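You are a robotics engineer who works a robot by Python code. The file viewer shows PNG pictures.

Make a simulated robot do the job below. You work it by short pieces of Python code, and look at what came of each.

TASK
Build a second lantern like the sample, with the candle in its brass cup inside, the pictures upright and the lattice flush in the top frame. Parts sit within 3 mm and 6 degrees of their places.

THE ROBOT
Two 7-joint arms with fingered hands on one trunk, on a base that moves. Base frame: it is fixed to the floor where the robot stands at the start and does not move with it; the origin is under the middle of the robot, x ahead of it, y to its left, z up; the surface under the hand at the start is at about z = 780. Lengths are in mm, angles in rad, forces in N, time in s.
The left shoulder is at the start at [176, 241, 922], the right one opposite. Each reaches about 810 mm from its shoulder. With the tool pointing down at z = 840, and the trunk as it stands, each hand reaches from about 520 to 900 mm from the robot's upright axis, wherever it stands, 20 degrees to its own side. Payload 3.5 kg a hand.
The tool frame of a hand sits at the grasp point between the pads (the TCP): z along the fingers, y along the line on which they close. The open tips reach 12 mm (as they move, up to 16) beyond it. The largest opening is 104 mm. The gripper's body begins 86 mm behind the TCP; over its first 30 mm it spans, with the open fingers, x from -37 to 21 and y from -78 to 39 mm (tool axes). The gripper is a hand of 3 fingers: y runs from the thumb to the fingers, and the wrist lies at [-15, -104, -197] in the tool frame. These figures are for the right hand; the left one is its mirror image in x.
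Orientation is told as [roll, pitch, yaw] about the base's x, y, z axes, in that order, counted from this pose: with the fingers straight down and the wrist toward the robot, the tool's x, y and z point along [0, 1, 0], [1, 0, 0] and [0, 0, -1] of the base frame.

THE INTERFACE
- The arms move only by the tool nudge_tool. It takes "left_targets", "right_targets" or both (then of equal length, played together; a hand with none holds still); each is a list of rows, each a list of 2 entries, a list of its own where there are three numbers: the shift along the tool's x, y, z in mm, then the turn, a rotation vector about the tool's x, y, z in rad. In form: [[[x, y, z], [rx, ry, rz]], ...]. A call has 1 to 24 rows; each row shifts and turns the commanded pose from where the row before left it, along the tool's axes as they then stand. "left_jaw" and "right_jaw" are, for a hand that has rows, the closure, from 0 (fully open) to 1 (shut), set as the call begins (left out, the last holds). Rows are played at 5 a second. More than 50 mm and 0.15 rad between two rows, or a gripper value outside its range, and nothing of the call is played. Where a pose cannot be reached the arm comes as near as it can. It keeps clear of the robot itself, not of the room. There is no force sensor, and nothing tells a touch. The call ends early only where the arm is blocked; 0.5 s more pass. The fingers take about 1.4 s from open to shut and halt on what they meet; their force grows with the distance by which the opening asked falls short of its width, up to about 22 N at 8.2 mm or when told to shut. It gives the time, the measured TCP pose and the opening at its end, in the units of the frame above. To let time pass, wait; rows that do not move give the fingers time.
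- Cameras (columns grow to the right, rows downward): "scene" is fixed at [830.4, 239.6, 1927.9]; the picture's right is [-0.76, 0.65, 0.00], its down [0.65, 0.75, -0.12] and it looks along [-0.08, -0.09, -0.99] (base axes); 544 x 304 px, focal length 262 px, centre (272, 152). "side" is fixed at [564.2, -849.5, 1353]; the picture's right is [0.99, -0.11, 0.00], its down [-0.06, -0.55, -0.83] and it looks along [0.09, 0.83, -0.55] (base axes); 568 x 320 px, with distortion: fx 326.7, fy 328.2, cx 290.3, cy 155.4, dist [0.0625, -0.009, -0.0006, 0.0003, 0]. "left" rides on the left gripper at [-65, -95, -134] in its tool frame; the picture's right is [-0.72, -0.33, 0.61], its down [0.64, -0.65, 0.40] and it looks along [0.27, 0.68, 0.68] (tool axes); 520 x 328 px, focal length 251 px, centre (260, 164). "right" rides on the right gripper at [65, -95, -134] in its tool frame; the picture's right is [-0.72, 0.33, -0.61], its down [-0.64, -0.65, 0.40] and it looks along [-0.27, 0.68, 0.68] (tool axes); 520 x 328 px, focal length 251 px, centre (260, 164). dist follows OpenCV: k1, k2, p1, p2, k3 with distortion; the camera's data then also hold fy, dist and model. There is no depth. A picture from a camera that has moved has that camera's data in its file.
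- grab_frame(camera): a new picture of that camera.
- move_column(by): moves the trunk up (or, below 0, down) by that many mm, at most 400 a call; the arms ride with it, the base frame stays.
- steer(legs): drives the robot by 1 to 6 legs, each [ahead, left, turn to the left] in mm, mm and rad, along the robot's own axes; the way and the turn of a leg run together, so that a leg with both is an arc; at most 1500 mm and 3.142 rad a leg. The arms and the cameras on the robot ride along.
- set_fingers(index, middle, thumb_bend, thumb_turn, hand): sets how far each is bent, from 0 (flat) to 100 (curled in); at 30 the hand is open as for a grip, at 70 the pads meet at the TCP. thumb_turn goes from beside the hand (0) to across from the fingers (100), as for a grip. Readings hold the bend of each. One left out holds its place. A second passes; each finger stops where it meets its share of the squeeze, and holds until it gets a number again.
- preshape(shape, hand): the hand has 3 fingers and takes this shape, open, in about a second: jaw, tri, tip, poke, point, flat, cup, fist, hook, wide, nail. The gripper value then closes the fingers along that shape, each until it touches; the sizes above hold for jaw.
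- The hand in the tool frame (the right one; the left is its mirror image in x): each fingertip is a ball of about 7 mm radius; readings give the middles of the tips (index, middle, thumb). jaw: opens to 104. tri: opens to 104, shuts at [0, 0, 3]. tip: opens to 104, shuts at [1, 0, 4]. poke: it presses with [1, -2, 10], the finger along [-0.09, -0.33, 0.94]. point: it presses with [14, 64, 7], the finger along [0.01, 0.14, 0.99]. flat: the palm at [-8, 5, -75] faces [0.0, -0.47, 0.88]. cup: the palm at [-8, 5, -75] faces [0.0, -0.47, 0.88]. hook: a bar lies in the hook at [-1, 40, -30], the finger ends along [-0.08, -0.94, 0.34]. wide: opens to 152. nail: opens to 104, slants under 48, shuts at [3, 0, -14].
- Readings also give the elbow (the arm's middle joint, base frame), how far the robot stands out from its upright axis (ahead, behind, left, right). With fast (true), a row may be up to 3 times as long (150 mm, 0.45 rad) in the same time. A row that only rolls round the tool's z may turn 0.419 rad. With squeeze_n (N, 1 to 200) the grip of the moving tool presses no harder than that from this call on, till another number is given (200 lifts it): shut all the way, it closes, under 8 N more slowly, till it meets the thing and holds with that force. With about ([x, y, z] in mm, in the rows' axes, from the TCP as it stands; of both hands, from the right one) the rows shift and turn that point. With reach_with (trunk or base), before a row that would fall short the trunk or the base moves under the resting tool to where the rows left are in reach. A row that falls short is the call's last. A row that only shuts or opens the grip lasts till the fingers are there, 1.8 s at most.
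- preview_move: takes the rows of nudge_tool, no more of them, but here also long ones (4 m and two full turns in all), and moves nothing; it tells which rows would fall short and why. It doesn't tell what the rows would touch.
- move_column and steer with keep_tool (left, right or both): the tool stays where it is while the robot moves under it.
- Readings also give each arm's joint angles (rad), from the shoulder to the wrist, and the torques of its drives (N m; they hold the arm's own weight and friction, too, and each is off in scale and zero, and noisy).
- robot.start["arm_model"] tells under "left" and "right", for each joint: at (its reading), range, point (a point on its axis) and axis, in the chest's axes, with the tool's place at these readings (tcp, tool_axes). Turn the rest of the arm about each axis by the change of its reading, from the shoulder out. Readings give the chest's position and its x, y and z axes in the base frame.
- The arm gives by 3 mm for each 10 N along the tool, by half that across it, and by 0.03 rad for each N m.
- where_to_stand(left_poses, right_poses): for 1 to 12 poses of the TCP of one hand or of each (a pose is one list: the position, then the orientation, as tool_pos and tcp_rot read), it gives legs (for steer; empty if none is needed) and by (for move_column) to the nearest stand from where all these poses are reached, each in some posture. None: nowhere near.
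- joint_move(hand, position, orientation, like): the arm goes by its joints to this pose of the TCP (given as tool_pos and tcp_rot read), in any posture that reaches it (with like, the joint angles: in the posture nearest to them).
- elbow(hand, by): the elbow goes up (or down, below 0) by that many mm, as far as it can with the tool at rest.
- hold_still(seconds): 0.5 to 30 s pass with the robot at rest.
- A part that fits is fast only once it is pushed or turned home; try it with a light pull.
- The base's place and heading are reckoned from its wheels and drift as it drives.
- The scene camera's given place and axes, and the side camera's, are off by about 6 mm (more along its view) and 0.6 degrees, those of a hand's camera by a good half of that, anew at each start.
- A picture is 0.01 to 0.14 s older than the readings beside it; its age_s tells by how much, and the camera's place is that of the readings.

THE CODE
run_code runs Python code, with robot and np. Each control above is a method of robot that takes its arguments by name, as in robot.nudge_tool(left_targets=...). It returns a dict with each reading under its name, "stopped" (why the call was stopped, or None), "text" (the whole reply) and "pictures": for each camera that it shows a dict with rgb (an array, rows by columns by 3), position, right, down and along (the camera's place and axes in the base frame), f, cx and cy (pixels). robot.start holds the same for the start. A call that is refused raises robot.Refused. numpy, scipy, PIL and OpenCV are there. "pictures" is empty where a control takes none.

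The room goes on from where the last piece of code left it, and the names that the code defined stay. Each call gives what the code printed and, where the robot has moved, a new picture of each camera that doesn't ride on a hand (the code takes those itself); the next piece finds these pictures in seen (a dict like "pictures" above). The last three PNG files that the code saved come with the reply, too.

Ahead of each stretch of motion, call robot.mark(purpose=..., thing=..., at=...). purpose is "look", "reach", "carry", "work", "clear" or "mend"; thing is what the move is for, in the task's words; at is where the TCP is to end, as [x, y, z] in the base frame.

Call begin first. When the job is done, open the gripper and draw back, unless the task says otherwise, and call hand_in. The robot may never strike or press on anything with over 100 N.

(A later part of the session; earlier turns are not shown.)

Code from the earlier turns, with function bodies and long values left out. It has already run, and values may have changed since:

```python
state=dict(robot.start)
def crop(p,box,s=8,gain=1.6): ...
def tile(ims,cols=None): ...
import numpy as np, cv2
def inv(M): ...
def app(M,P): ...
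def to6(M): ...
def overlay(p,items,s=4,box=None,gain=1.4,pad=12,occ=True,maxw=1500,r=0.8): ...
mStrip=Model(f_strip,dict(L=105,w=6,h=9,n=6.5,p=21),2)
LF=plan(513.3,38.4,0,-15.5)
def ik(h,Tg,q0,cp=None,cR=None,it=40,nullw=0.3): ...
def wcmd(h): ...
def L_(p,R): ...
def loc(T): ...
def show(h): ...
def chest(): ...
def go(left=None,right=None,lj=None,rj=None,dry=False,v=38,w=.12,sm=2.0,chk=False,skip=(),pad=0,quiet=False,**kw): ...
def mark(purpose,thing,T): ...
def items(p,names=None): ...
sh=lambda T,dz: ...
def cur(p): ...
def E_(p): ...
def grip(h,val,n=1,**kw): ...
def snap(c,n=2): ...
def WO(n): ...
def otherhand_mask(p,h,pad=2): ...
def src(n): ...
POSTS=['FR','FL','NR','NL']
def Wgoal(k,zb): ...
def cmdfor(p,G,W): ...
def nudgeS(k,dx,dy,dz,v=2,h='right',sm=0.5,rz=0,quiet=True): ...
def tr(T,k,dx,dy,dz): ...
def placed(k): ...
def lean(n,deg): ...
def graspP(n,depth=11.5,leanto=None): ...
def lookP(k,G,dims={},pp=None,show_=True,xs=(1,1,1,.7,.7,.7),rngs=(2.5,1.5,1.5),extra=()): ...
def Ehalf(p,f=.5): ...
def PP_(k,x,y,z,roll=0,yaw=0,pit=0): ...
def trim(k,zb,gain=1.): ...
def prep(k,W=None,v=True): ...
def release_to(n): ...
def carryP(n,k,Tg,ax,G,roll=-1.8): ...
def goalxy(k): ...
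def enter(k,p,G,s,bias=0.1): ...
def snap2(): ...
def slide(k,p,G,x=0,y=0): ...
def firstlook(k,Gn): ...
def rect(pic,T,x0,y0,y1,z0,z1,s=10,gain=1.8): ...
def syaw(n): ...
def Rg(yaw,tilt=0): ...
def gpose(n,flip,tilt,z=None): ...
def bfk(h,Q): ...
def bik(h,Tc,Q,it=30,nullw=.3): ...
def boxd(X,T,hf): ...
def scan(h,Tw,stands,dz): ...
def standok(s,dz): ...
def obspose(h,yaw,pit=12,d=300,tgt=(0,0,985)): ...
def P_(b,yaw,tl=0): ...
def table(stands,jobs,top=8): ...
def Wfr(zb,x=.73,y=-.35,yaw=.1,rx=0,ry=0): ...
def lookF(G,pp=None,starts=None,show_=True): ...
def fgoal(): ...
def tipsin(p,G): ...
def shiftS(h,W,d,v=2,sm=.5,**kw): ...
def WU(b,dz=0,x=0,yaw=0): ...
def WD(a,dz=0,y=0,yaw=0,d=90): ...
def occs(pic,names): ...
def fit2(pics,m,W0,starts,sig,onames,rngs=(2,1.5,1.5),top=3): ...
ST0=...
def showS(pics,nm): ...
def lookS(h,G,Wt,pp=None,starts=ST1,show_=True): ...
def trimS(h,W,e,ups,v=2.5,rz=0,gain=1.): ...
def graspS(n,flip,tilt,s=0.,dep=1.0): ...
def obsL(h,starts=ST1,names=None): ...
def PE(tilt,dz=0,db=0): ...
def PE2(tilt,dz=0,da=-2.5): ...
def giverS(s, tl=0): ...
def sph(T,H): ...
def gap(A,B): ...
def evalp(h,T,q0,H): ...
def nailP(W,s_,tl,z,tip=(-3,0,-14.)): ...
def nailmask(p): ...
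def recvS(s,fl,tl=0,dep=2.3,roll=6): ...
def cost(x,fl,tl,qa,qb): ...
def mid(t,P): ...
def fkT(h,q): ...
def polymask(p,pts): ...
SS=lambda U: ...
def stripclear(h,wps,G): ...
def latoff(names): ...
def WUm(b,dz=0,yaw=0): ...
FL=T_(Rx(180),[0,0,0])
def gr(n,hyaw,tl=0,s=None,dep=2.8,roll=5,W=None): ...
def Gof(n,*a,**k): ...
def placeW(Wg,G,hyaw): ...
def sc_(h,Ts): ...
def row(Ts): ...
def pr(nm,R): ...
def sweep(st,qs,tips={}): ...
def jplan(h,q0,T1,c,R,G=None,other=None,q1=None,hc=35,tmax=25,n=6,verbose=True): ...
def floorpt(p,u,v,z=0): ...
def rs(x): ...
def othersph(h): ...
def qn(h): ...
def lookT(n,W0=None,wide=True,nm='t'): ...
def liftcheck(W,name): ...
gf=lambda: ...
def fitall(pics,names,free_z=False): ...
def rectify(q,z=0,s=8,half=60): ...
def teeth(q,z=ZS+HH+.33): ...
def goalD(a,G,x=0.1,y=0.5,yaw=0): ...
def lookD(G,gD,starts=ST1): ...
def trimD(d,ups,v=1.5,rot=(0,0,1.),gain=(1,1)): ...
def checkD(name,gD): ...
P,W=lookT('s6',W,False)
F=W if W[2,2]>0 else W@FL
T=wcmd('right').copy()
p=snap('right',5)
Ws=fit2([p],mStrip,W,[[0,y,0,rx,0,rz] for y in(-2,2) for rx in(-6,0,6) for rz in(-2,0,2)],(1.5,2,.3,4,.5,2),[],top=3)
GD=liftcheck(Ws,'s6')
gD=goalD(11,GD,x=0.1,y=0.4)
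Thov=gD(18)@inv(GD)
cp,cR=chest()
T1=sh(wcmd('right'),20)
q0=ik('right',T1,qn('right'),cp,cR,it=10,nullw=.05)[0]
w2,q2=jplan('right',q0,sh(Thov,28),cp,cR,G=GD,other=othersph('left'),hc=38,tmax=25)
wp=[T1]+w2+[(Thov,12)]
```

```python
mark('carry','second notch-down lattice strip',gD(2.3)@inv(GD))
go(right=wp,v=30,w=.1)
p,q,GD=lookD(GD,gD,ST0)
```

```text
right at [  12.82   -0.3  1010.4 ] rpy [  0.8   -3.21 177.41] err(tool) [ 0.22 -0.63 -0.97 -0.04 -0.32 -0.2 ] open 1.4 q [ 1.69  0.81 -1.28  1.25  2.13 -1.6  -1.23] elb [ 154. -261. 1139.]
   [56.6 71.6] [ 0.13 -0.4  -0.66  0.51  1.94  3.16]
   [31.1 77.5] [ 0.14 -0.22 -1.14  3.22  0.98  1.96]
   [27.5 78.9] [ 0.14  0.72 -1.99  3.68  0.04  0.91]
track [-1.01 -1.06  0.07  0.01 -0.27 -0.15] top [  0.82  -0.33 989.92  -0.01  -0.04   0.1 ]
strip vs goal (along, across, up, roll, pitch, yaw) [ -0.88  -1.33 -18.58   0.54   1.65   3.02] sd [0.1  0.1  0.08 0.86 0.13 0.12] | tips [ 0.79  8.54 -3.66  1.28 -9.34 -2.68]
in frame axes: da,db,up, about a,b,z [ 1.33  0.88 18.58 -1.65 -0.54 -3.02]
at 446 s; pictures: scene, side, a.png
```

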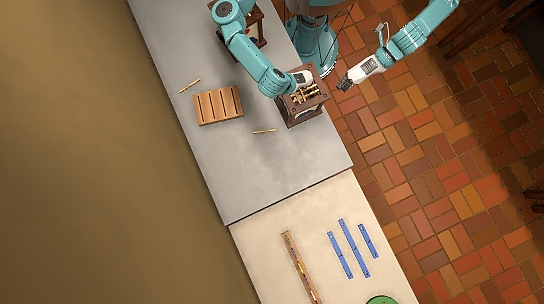

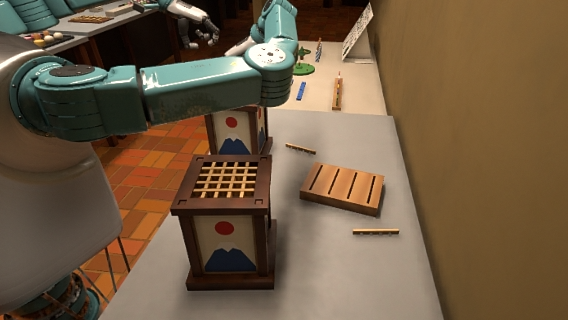

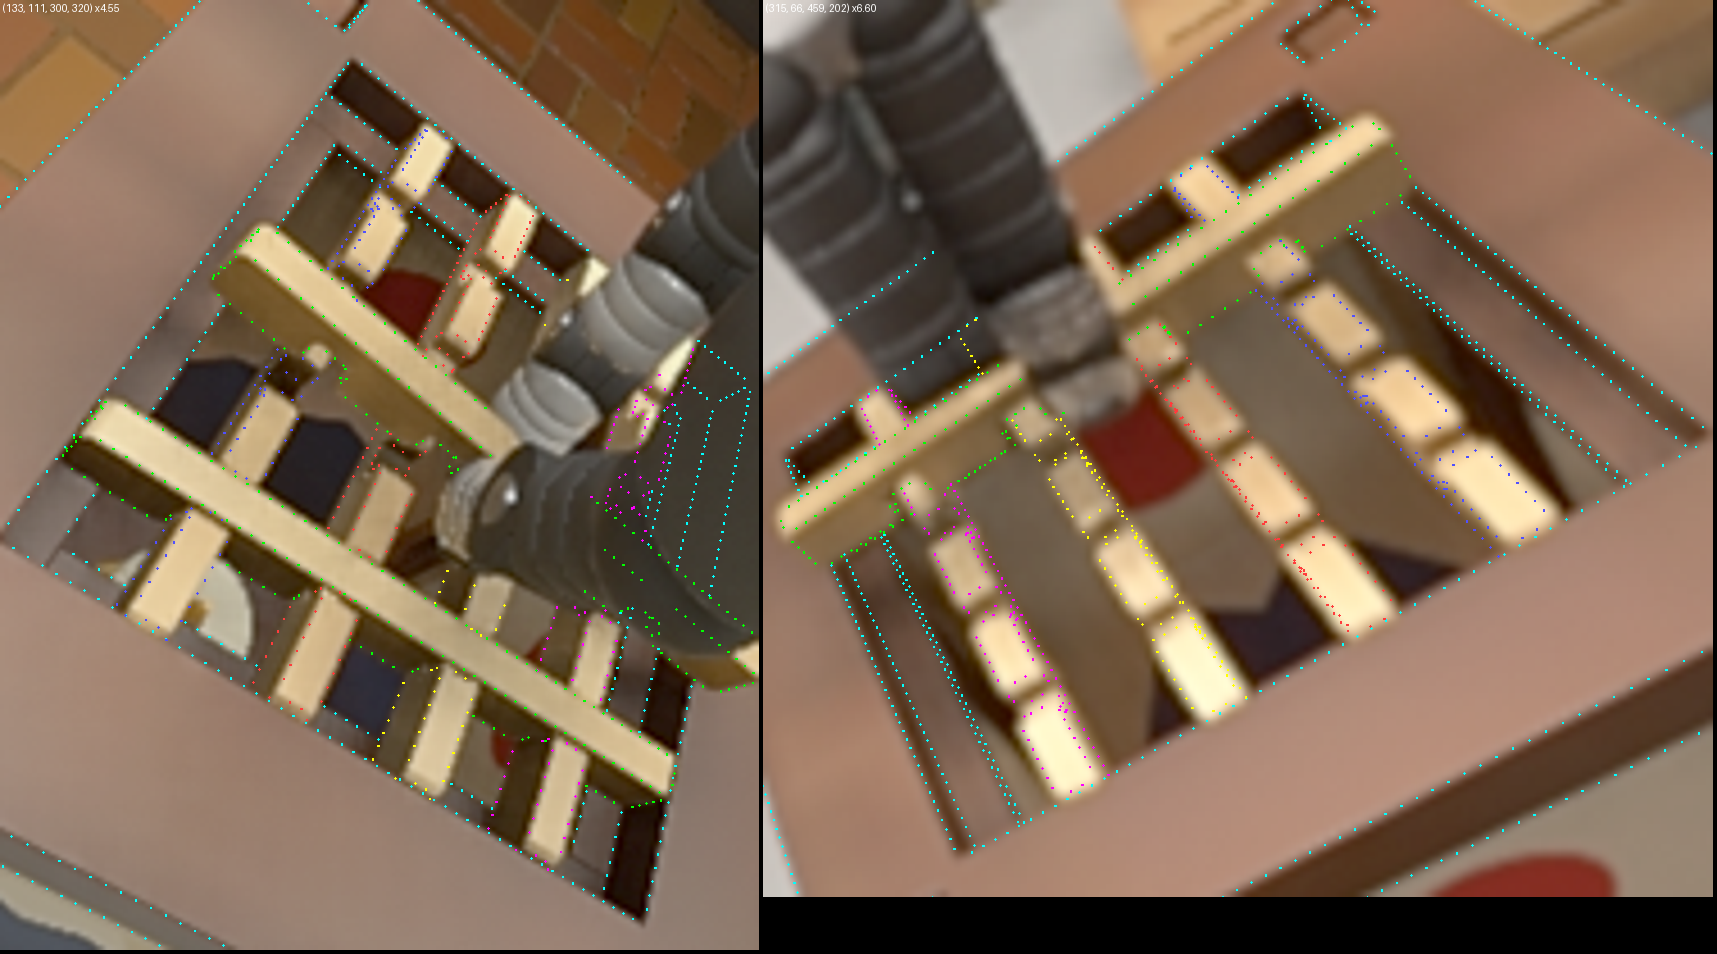

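```python
go(right=[(E_(p)@gD(13.2)@inv(GD),2.5)])
STD=[[0,y,z,0,0,rz] for y in(-.8,.8) for z in (0,) for rz in(-3,-1.5,0,1.5,3)]+[[0,0,0,0,0,0]]
p,q,GD=lookD(GD,gD,STD)
```

```text
right at [  11.35   -1.   1004.7 ] rpy [  -0.52   -3.67 -179.61] err(tool) [-0.17 -0.42 -0.64  0.08 -0.01 -0.05] open 1.3 q [ 1.67  0.81 -1.26  1.25  2.13 -1.6  -1.28] elb [ 155. -261. 1137.]
   [60.2 75. ] [ 0.03  0.04  0.09  0.02  0.07 -1.12]
   [34.4 74.7] [-0.24 -0.74  0.51  1.96  1.37  0.46]
   [24.3 78.8] [-0.07  0.22 -0.23  1.78  0.42 -0.76]
track [-0.25 -0.82 -0.83  0.1   0.1   0.02] top [  0.8   -0.27 989.92  -0.01  -0.04   0.13]
strip vs goal (along, across, up, roll, pitch, yaw) [  0.87   0.24 -14.04   0.1    0.44  -0.95] sd [0.1  0.09 0.08 0.8  0.14 0.11] | tips [ 0.6   8.5  -3.76  1.43 -9.36 -2.76]
in frame axes: da,db,up, about a,b,z [-0.24 -0.87 14.04 -0.44 -0.1   0.95]
at 447 s; pictures: scene, side, a.png
```

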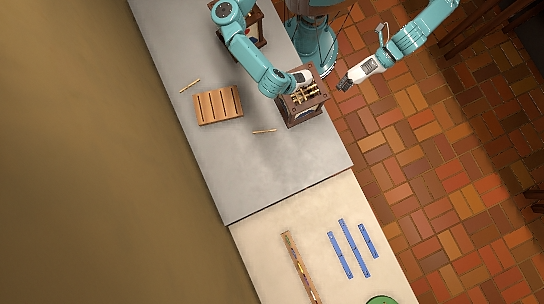

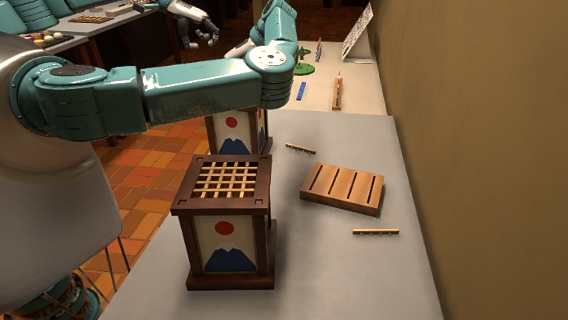

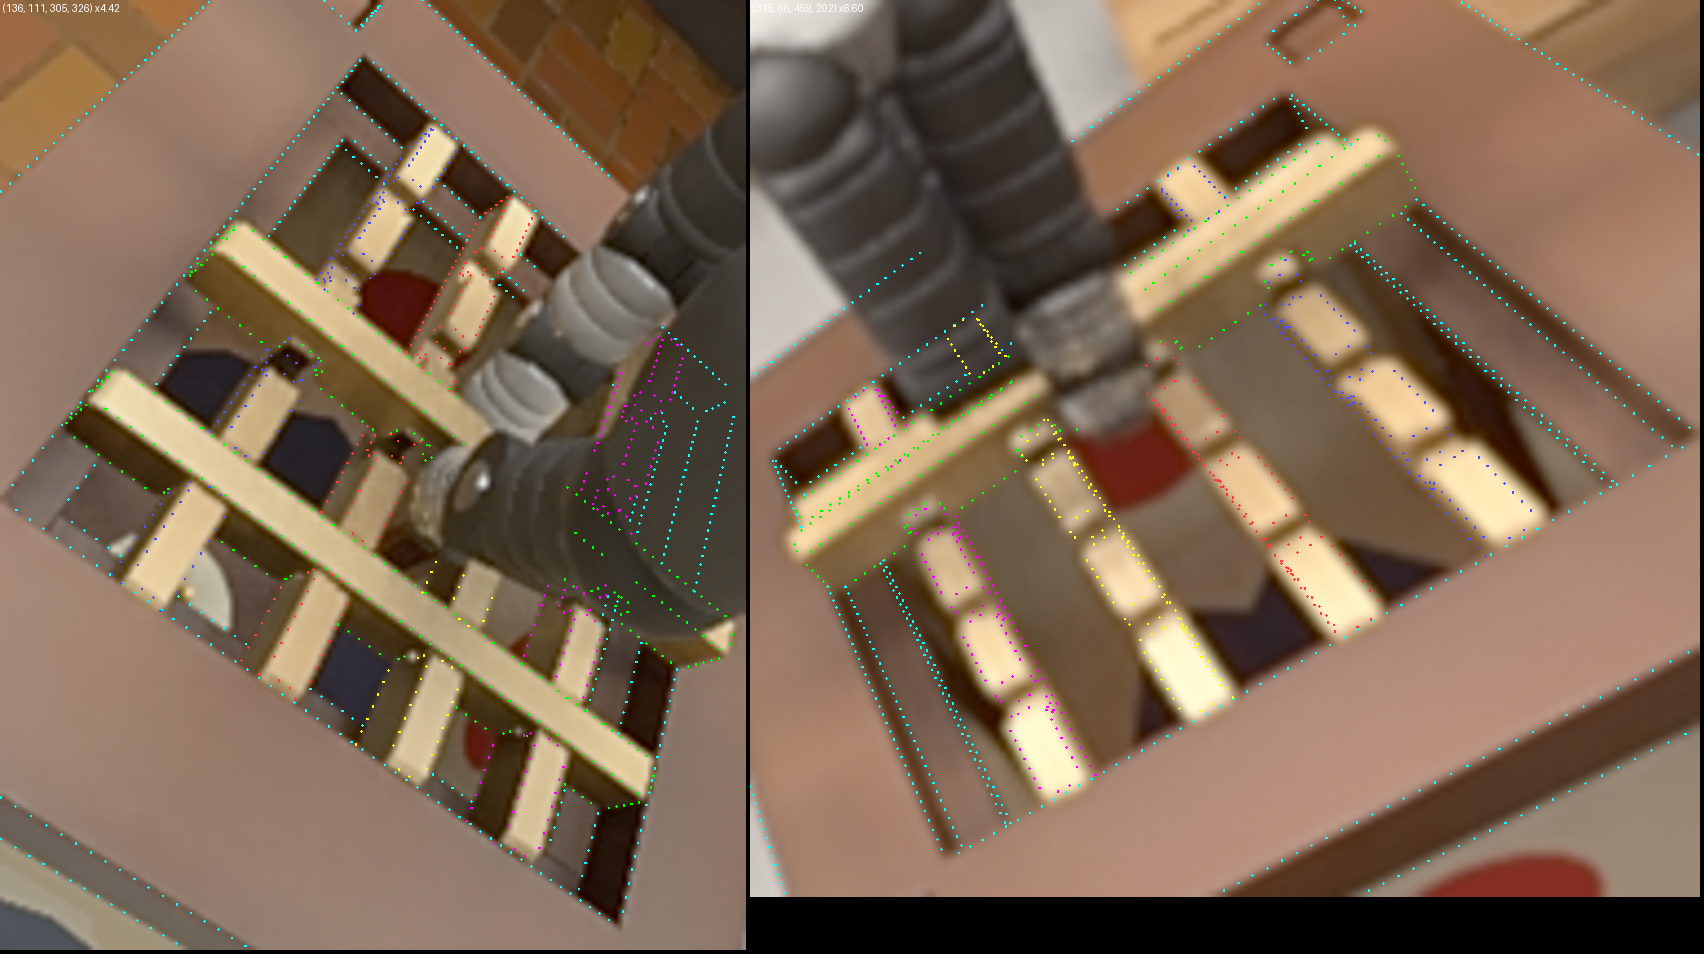

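```python
trimD(lookD.d,[12.4],v=1.2,rot=(.6,0,.9))
p,q,GD=lookD(GD,gD,STD)
```

```text
[64.8 83.7] [-0.05  0.1   0.14 -0.37  0.04 -0.03]
   [42.8 85.5] [ 0.01  0.57 -0.26 -0.49 -0.65 -0.87]
   [41.8 82.1] [-0.05 -0.28  0.43 -0.08  0.64  0.68]
track [-0.64 -0.74 -0.52  0.3  -0.06 -0.15] top [  0.81  -0.29 989.9   -0.01  -0.04   0.11]
strip vs goal (along, across, up, roll, pitch, yaw) [ -0.49   0.18 -11.97  -0.07   0.05  -0.3 ] sd [0.11 0.08 0.07 0.73 0.12 0.11] | tips [ 0.65  8.43 -3.84  1.49 -9.44 -2.96]
in frame axes: da,db,up, about a,b,z [-0.18  0.49 11.97 -0.05  0.07  0.3 ]
at 448 s; pictures: scene, side, a.png
```

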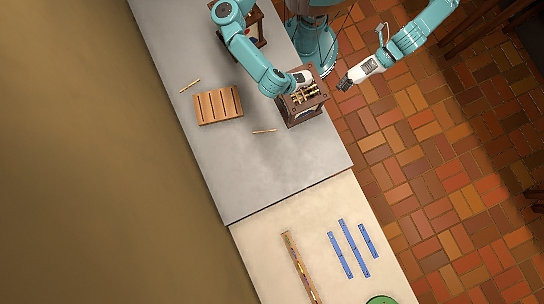

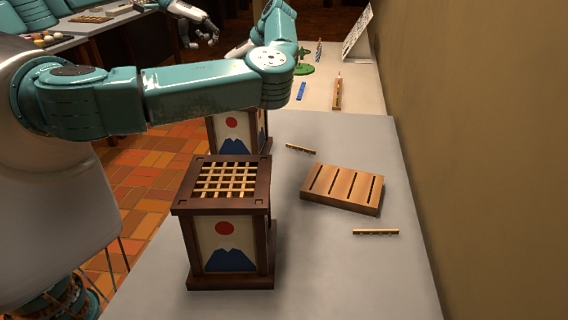

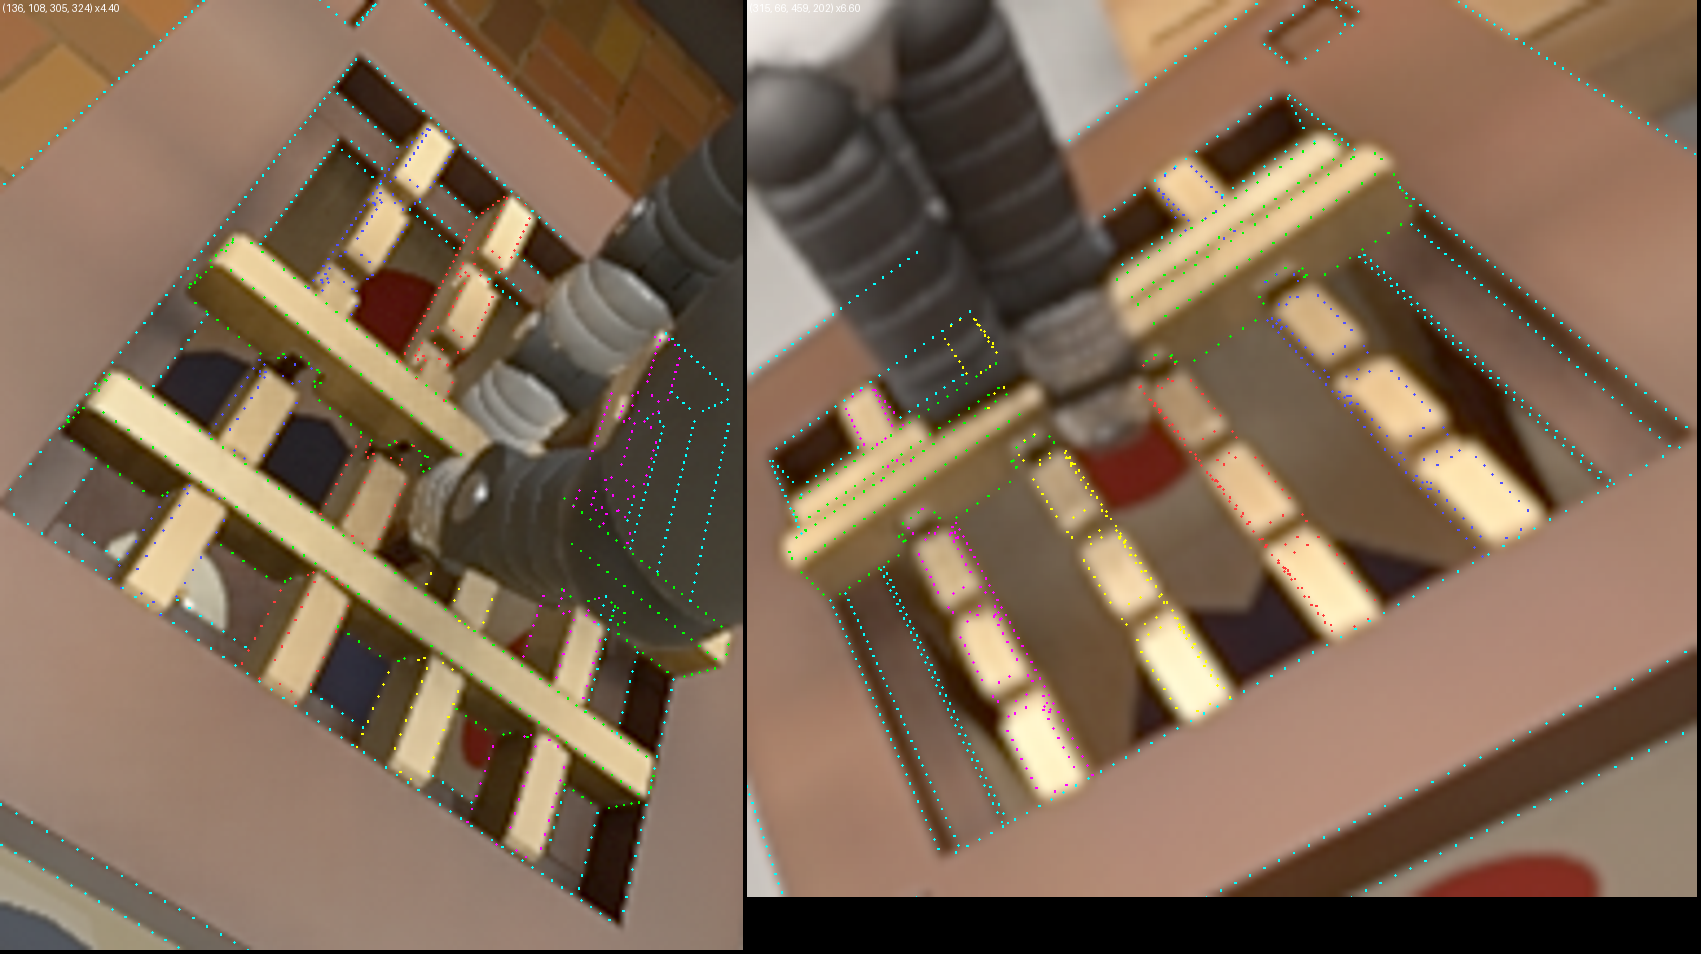

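```python
trimD(lookD.d,[12.0,7.0],v=2.5,rot=(0,0,0),gain=(.8,.85))
p,q,GD=lookD(GD,gD,STD+[[0,0,-2,0,ry,0] for ry in(-3,3)])
```

```text
[60.2 61.4] [ 0.01  0.02 -0.02 -0.35 -0.02 -0.03]
   [47.6 60.8] [ 0.22 -0.45 -0.14  2.79 -0.06 -0.19]
   [34.7 63.6] [ 0.04  0.37 -0.58  1.23 -0.91 -1.09]
track [-0.09 -0.84 -0.54  0.33 -0.06 -0.14] top [  0.76  -0.29 989.89  -0.01  -0.03   0.12]
strip vs goal (along, across, up, roll, pitch, yaw) [ 0.49 -0.08 -7.04 -0.38  0.04 -0.31] sd [0.12 0.1  0.08 0.79 0.14 0.12] | tips [ 0.63  8.44 -3.77  1.48 -9.43 -3.  ]
in frame axes: da,db,up, about a,b,z [ 0.08 -0.49  7.04 -0.04  0.38  0.31]
at 449 s; pictures: scene, side, a.png
```

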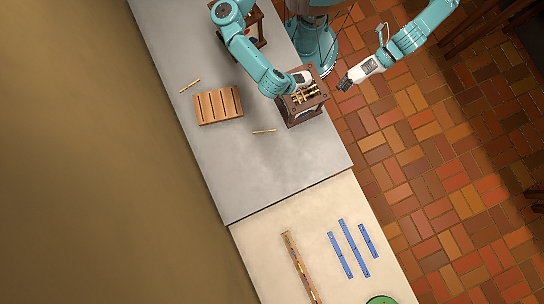

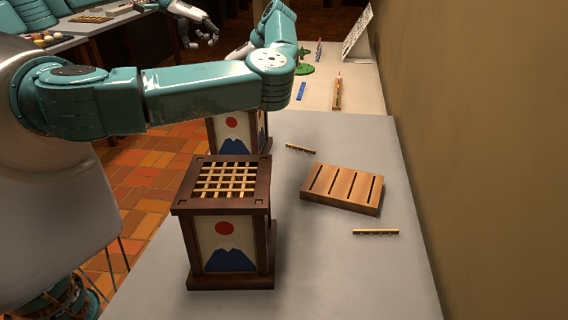

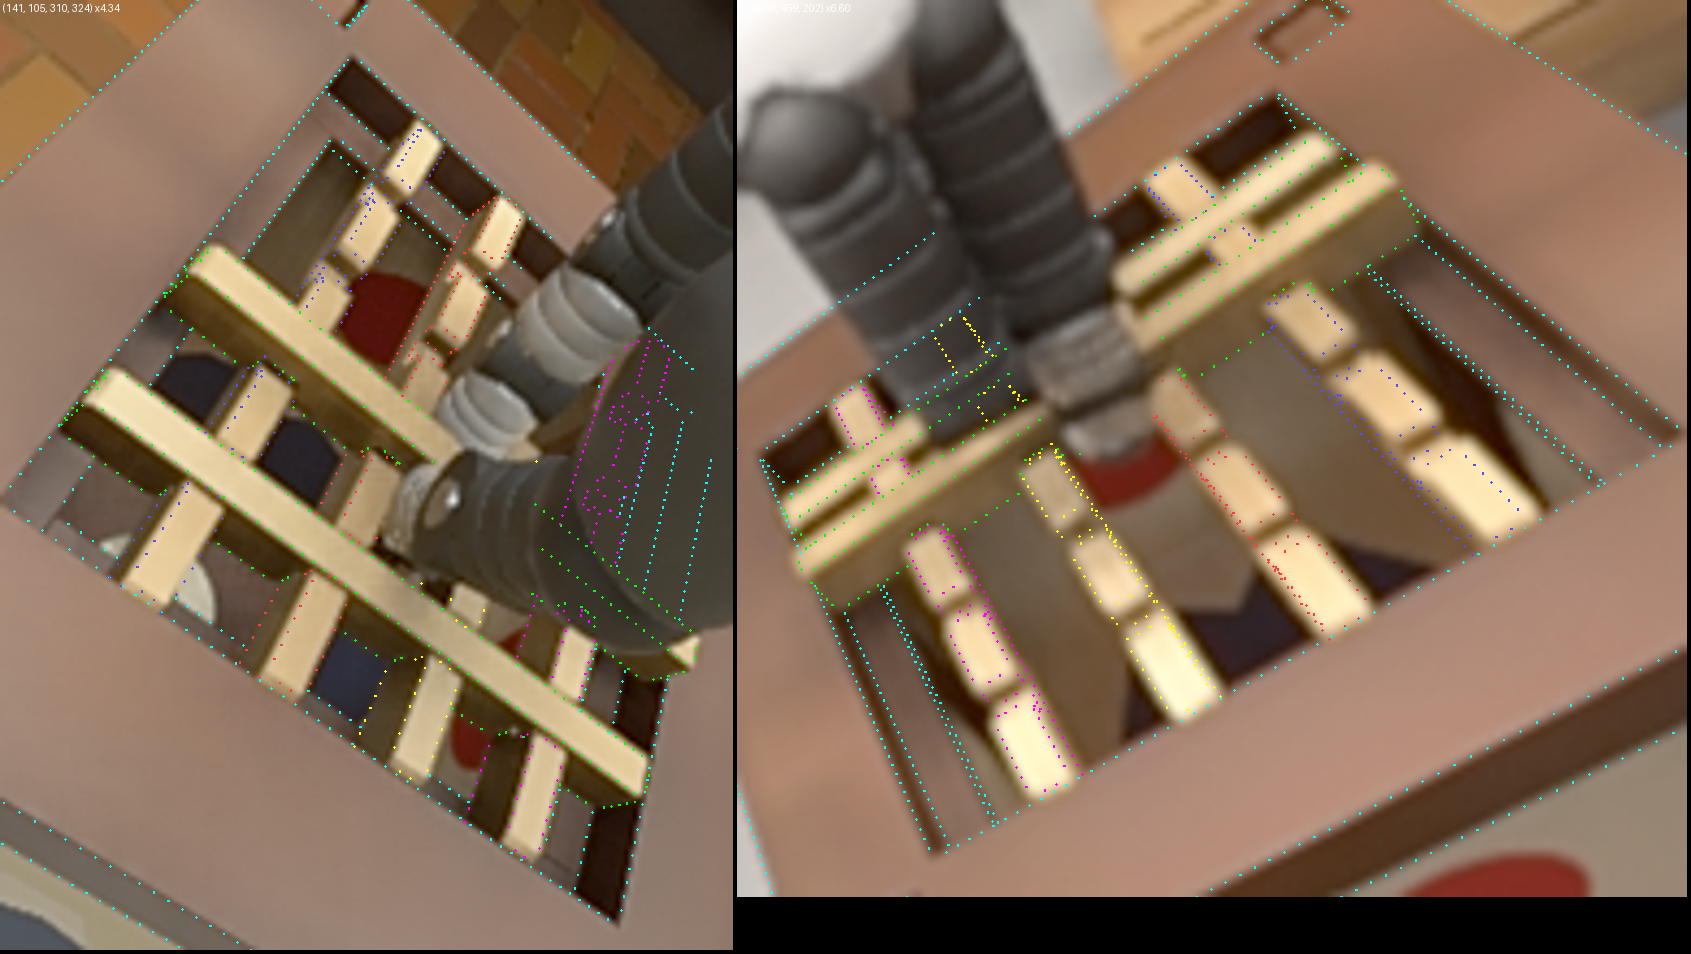

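```python
trimD(lookD.d,[6.9,3.2],v=1.5,rot=(0,0,.5),gain=(.5,.92))
p,q,GD=lookD(GD,gD,STD+[[0,0,-2,0,ry,0] for ry in(-3,0,3)])
```

```text
[46.  51.6] [ 0.13 -0.54  0.35  2.46  2.04 -0.19]
   [38.5 52. ] [ 0.15 -0.32  0.2   2.65  1.82 -0.64]
   [48.5 40.1] [-0.19 -1.43 -1.26 -1.   -0.64  2.04]
track [ 0.16 -0.69 -0.29  0.39 -0.09 -0.3 ] top [  0.65  -0.04 989.99   0.01  -0.05   0.22]
strip vs goal (along, across, up, roll, pitch, yaw) [ 0.69 -0.53 -2.51  2.13  2.06 -0.41] sd [0.13 0.12 0.09 0.96 0.15 0.14] | tips [  0.76   8.71  -3.25  -0.09 -10.36  -2.96]
in frame axes: da,db,up, about a,b,z [ 0.53 -0.69  2.51 -2.06 -2.13  0.41]
at 450 s; pictures: scene, side, a.png
```

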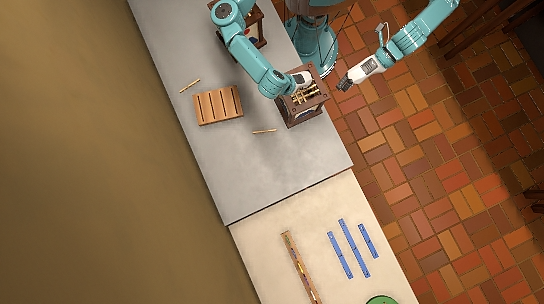

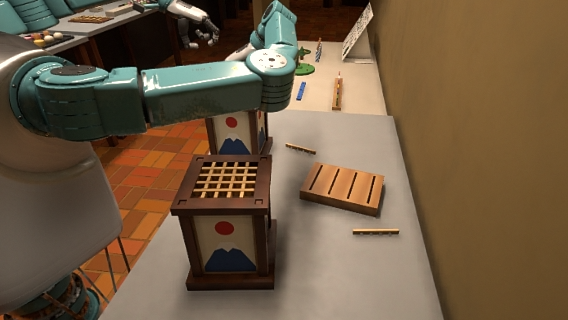

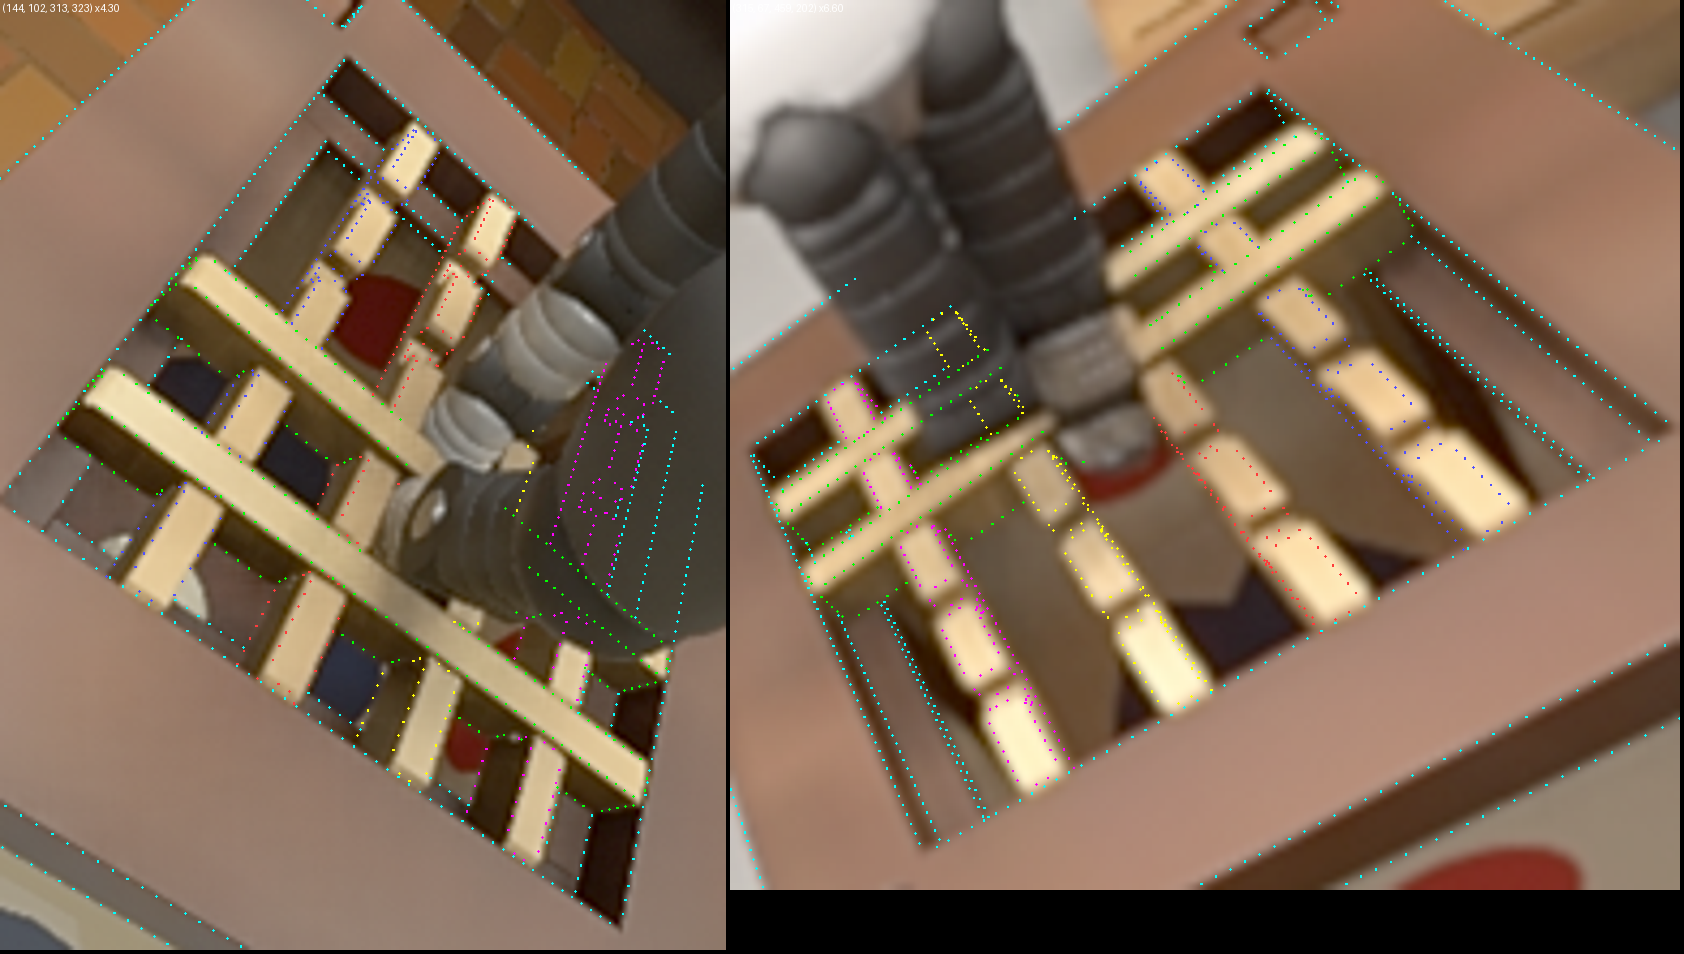

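```python
show('right'); print(np.array(state['right_fingertips']).ravel(),state['right_bend'])
tile([crop(p,(144,102,313,323),5,1.2),crop(q,(315,66,459,202),7,1.0)]).save('a.png')
try: teeth(q)
except Exception as e: print(e)
```

```text
right at [ 12.03  -0.82 994.1 ] rpy [ -0.92  -3.5  179.59] err(tool) [ 0.52 -0.77 -0.54  0.25 -0.13 -0.25] open 0.0 q [ 1.65  0.83 -1.26  1.28  2.12 -1.57 -1.28] elb [ 156. -264. 1133.]
[  0.7   8.2   4.8  -8.7  -2.6 -52.   -0.5 -10.8   3.3] [67.0, 97.0, 69.0, 100.0]
33 b off [0.67 0.8  0.72 0.61 0.53] w 7.16 at a=-33,-11,11,33: [0.74 0.69 0.64 0.59]
code280:12: RuntimeWarning: invalid value encountered in scalar divide
  v=pr_[sl_]; x=gb[sl_]; th=(pk+bg)/2; j=np.argmax(v<th); ed.append(x[j-1]+(x[j]-x[j-1])*(v[j-1]-th)/(v[j-1]-v[j]))
11 b off [0.12 0.2  0.25  nan  nan] w nan at a=-33,-11,11,33: [nan nan nan nan]
-11 b off [-0.74 -0.84 -0.74 -2.32   nan] w nan at a=-33,-11,11,33: [nan nan nan nan]
-33 b off [ 0.07 -0.03  0.   -0.02  0.16] w 6.85 at a=-33,-11,11,33: [0.01 0.03 0.05 0.06]
at 450 s; pictures: a.png, c.png
```

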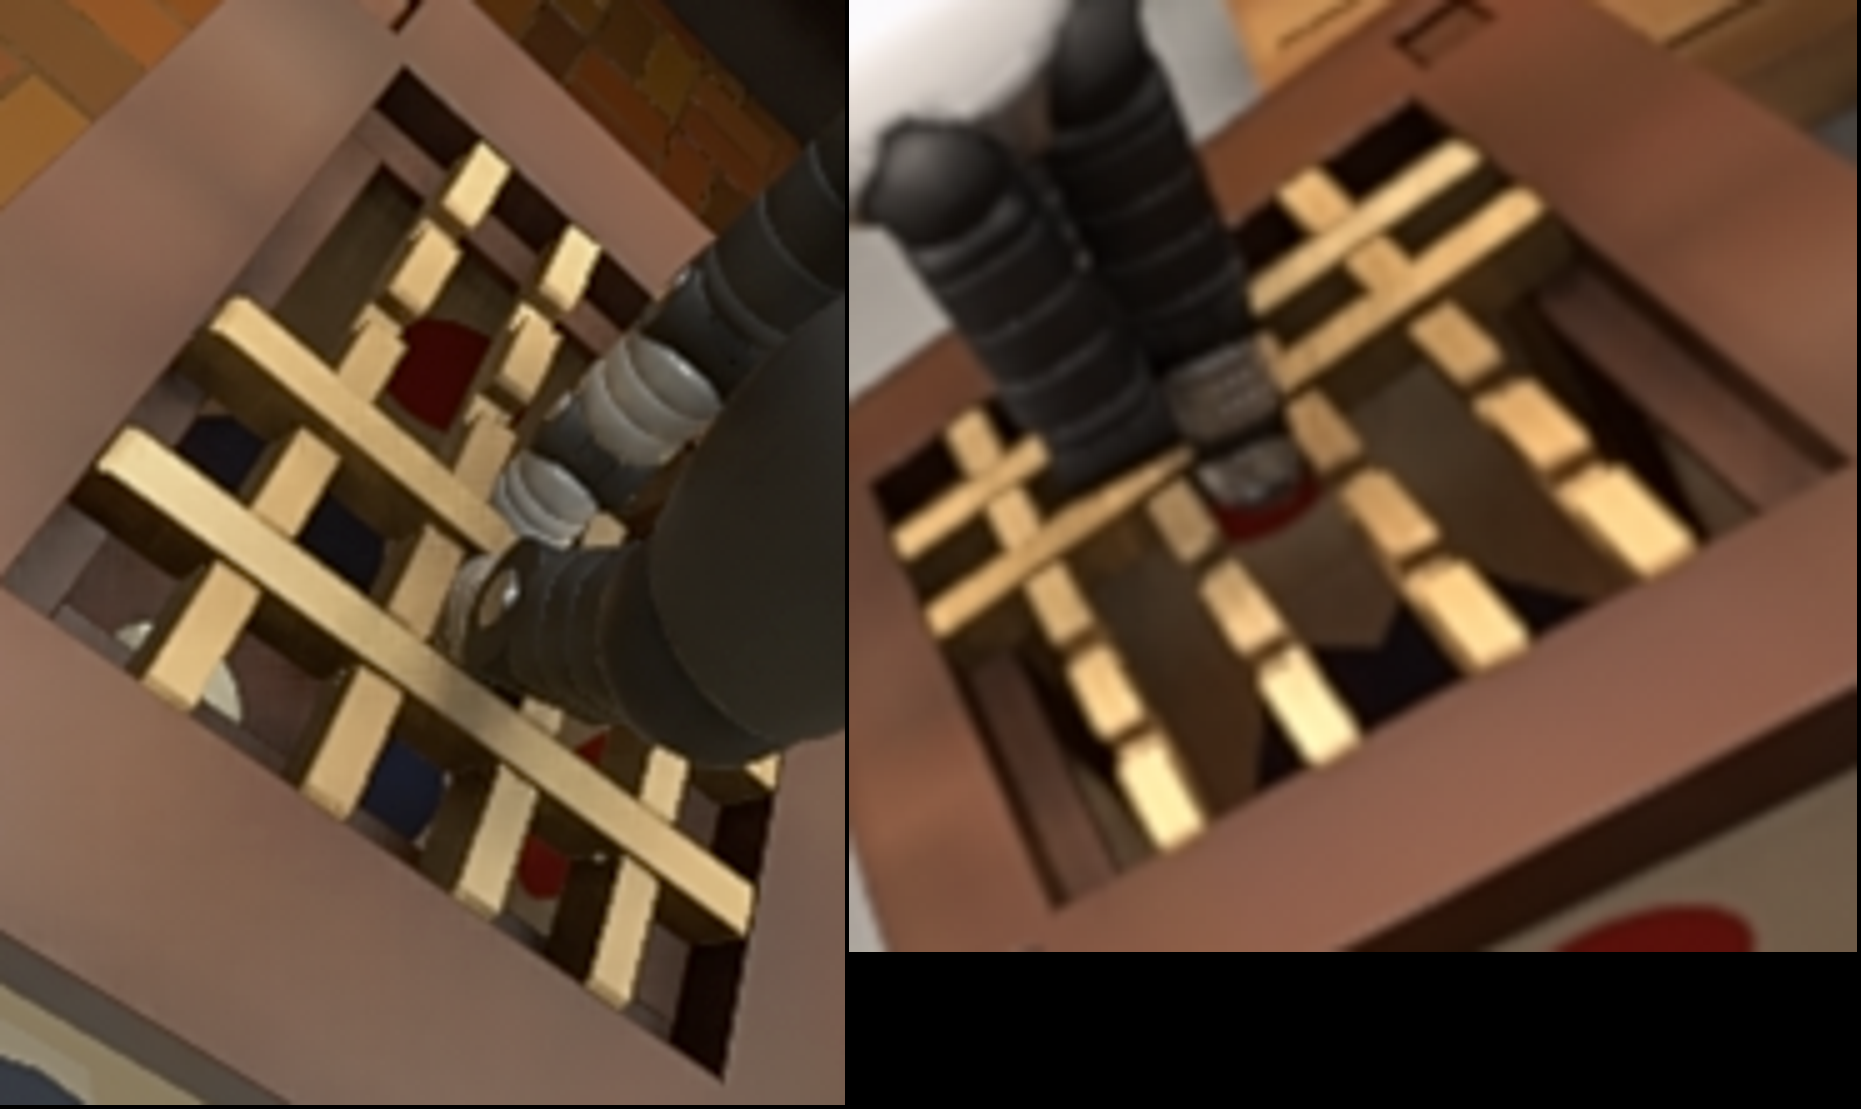

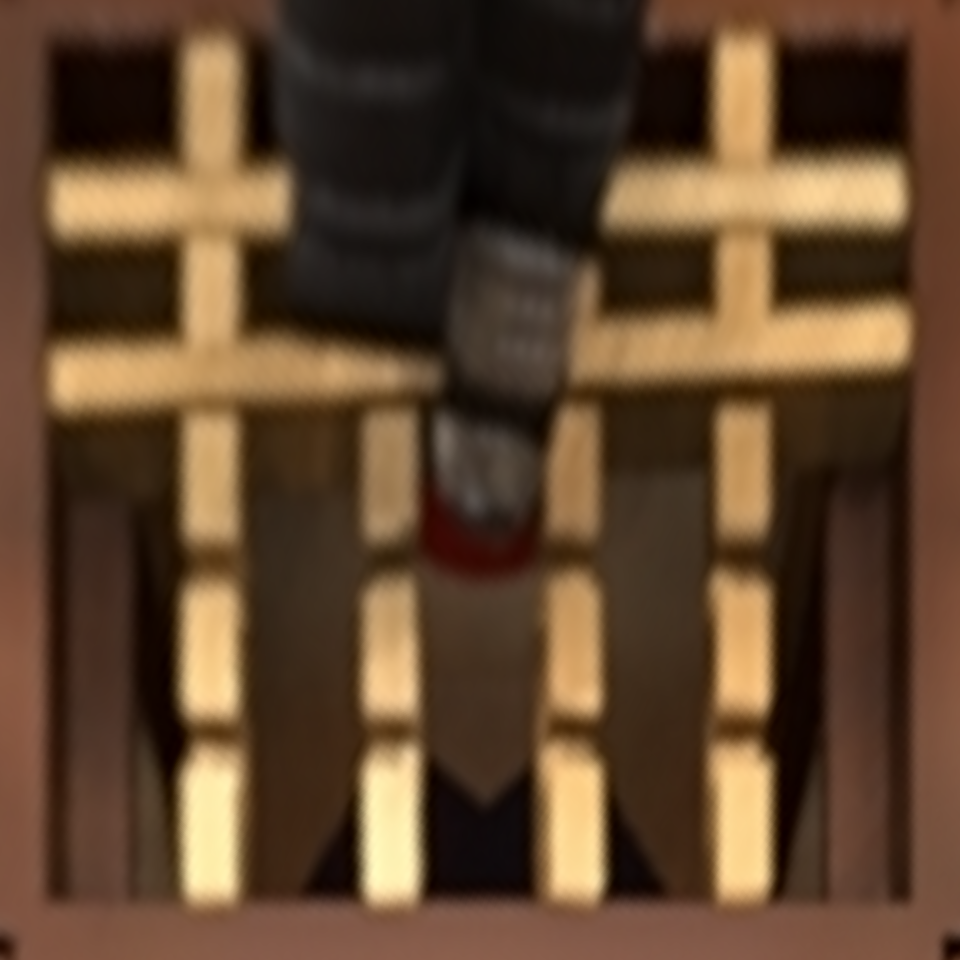

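```python
T=wcmd('right').copy(); T[:3,3]+=LF[:3,:3]@np.array([-.3,.9,0])
mark('clear','second notch-down lattice strip',sh(T,30))
go(right=[(T,.6)],rj=0.92,sm=.5,pad=2)
p=snap('right',5); q=snap('left',5)
tile([crop(p,(144,102,313,323),5,1.2),crop(q,(315,66,459,202),7,1.0)]).save('b.png')
print(np.array(state['right_fingertips']).ravel()); teeth(q)
```

```text
right at [ 11.38   0.46 994.  ] rpy [ -0.92  -3.5  179.59] err(tool) [ 0.15 -0.43 -0.41  0.25 -0.13 -0.25] open 8.2 q [ 1.65  0.82 -1.26  1.27  2.12 -1.57 -1.28] elb [ 157. -263. 1133.]
[  0.6  12.6   5.   -8.7  -2.6 -52.   -0.1 -14.1   3.4]
33 b off [1.47 1.52 1.54 1.41 1.43] w 7.01 at a=-33,-11,11,33: [1.5  1.48 1.46 1.45]
11 b off [1.46 1.56 1.48  nan  nan] w nan at a=-33,-11,11,33: [nan nan nan nan]
-11 b off [ 0.62  0.67  0.16 -2.11   nan] w nan at a=-33,-11,11,33: [nan nan nan nan]
-33 b off [1.26 1.15 1.22 1.23 1.22] w 6.86 at a=-33,-11,11,33: [1.22 1.22 1.22 1.22]
at 452 s; pictures: scene, side, b.png, c.png
```

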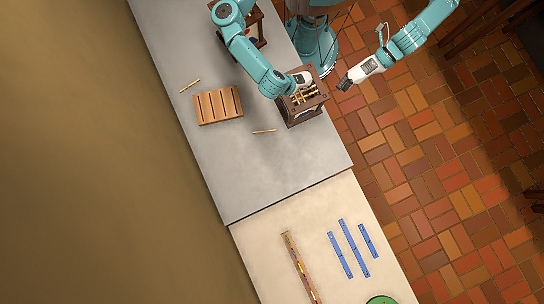

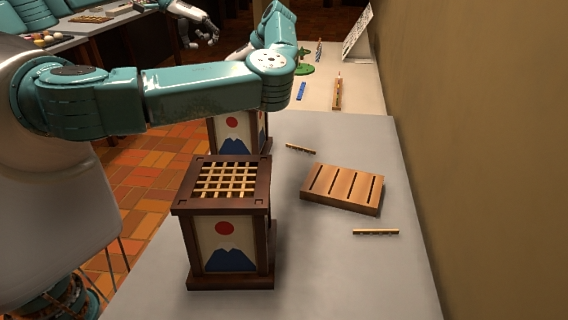

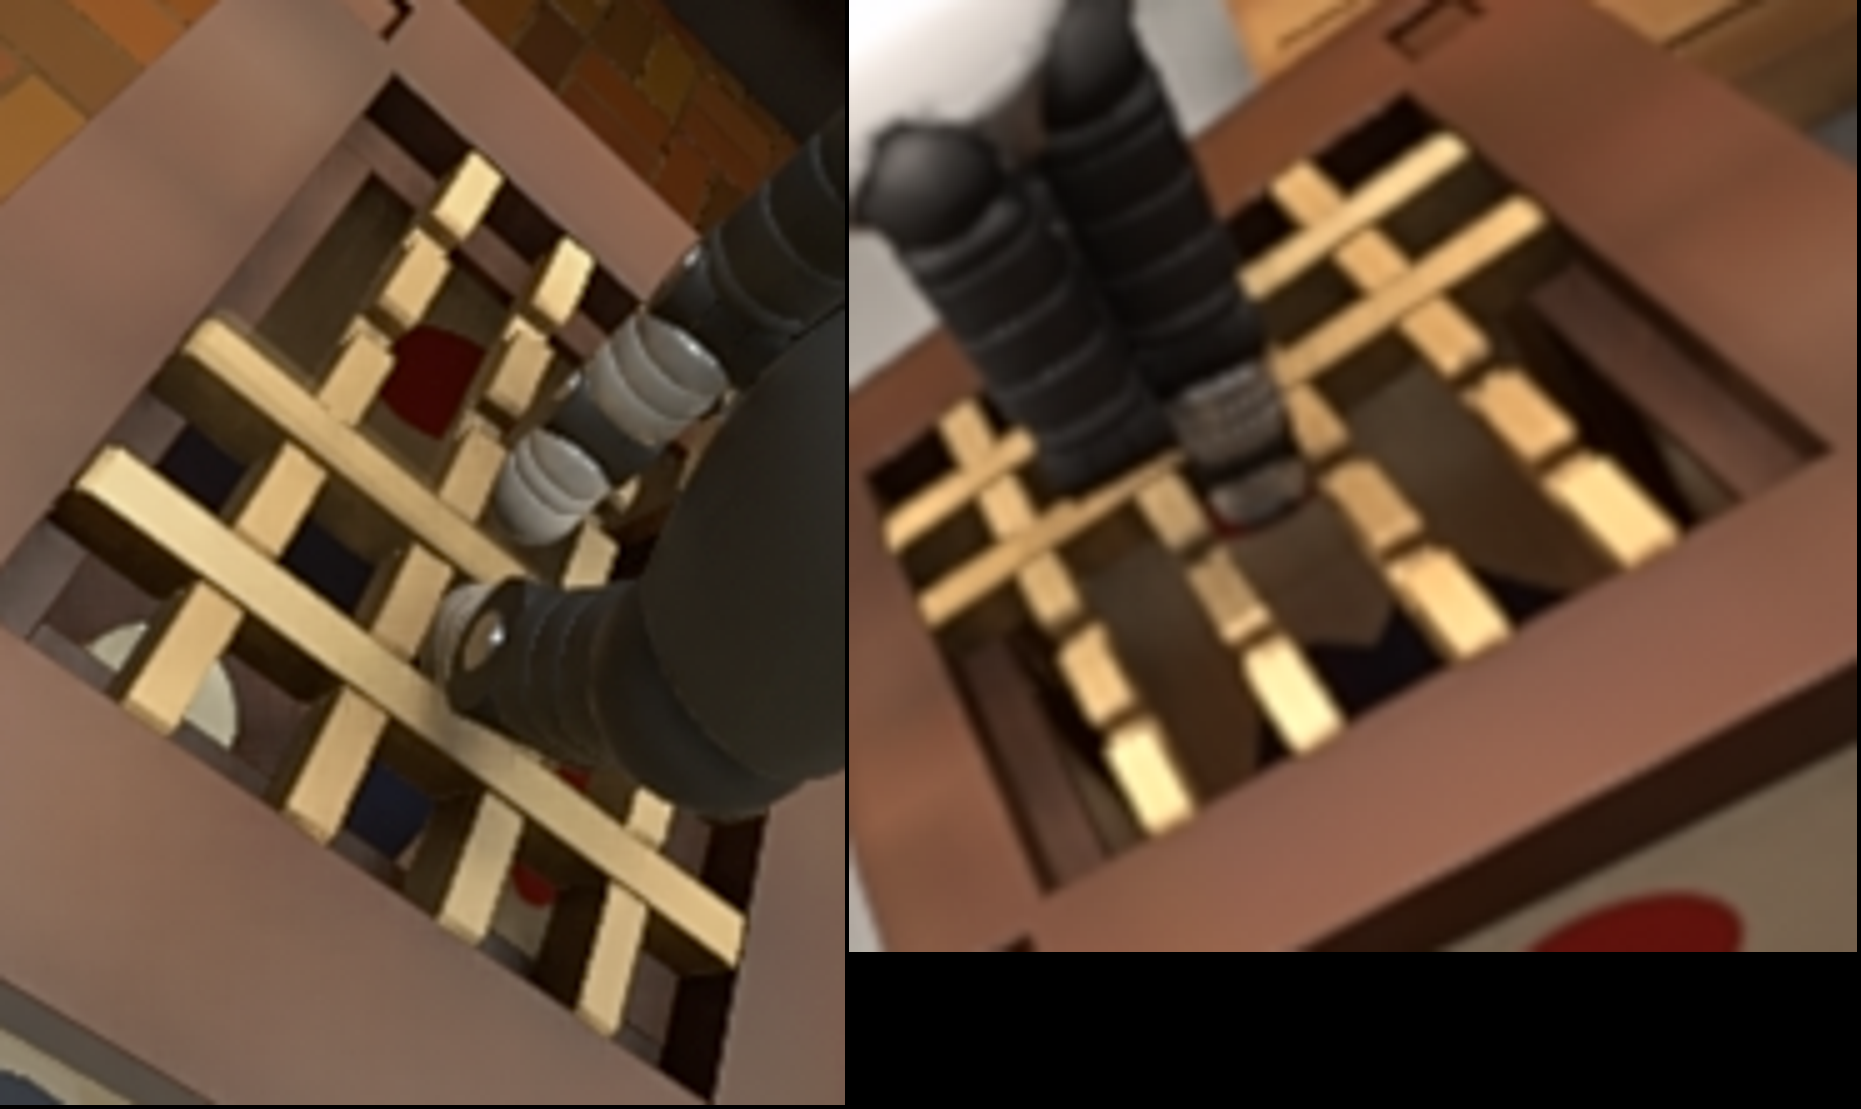

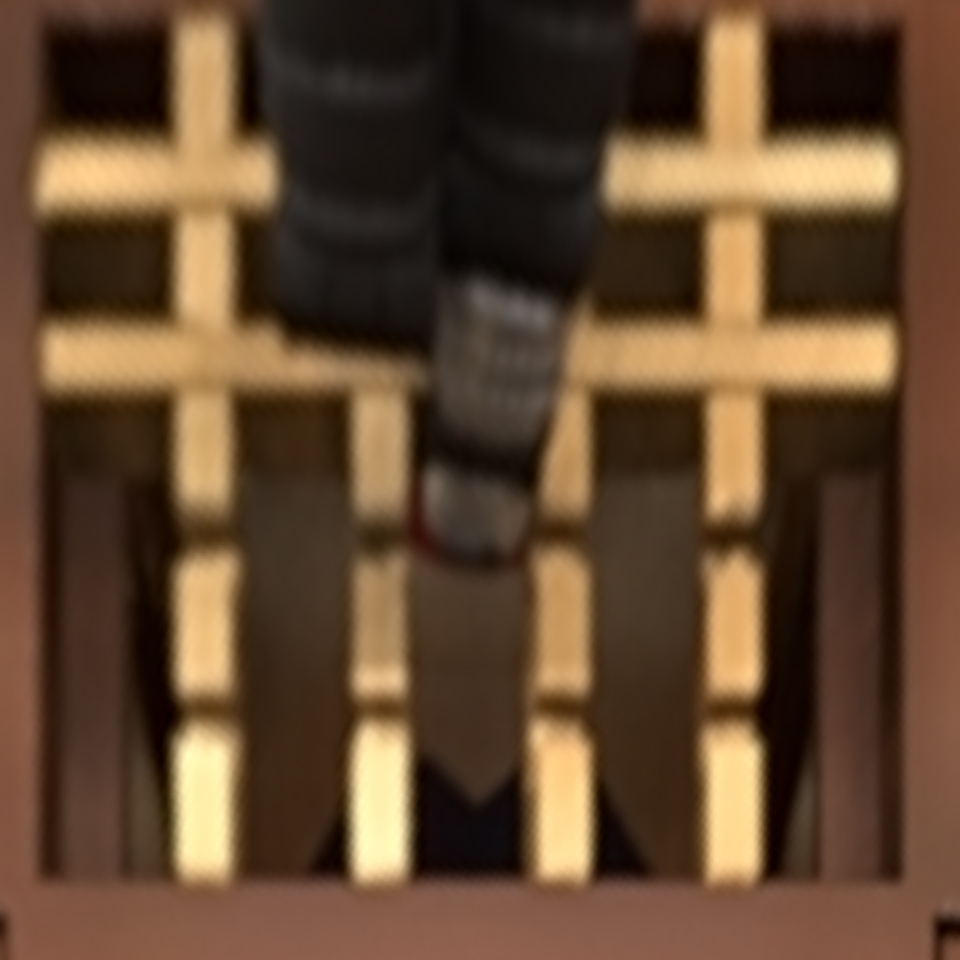

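```python
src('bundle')
q['mask']|=otherhand_mask(q,'right',pad=0)
overlay(q,items(q,['top','base']+POSTS),3,gain=1.2,pad=10).save('a.png')
print(to6(loc(WO('top'))),to6(loc(WO('base'))))
```

```text
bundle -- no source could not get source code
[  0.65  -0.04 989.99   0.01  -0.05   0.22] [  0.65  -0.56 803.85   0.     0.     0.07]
at 452 s; pictures: a.png
```

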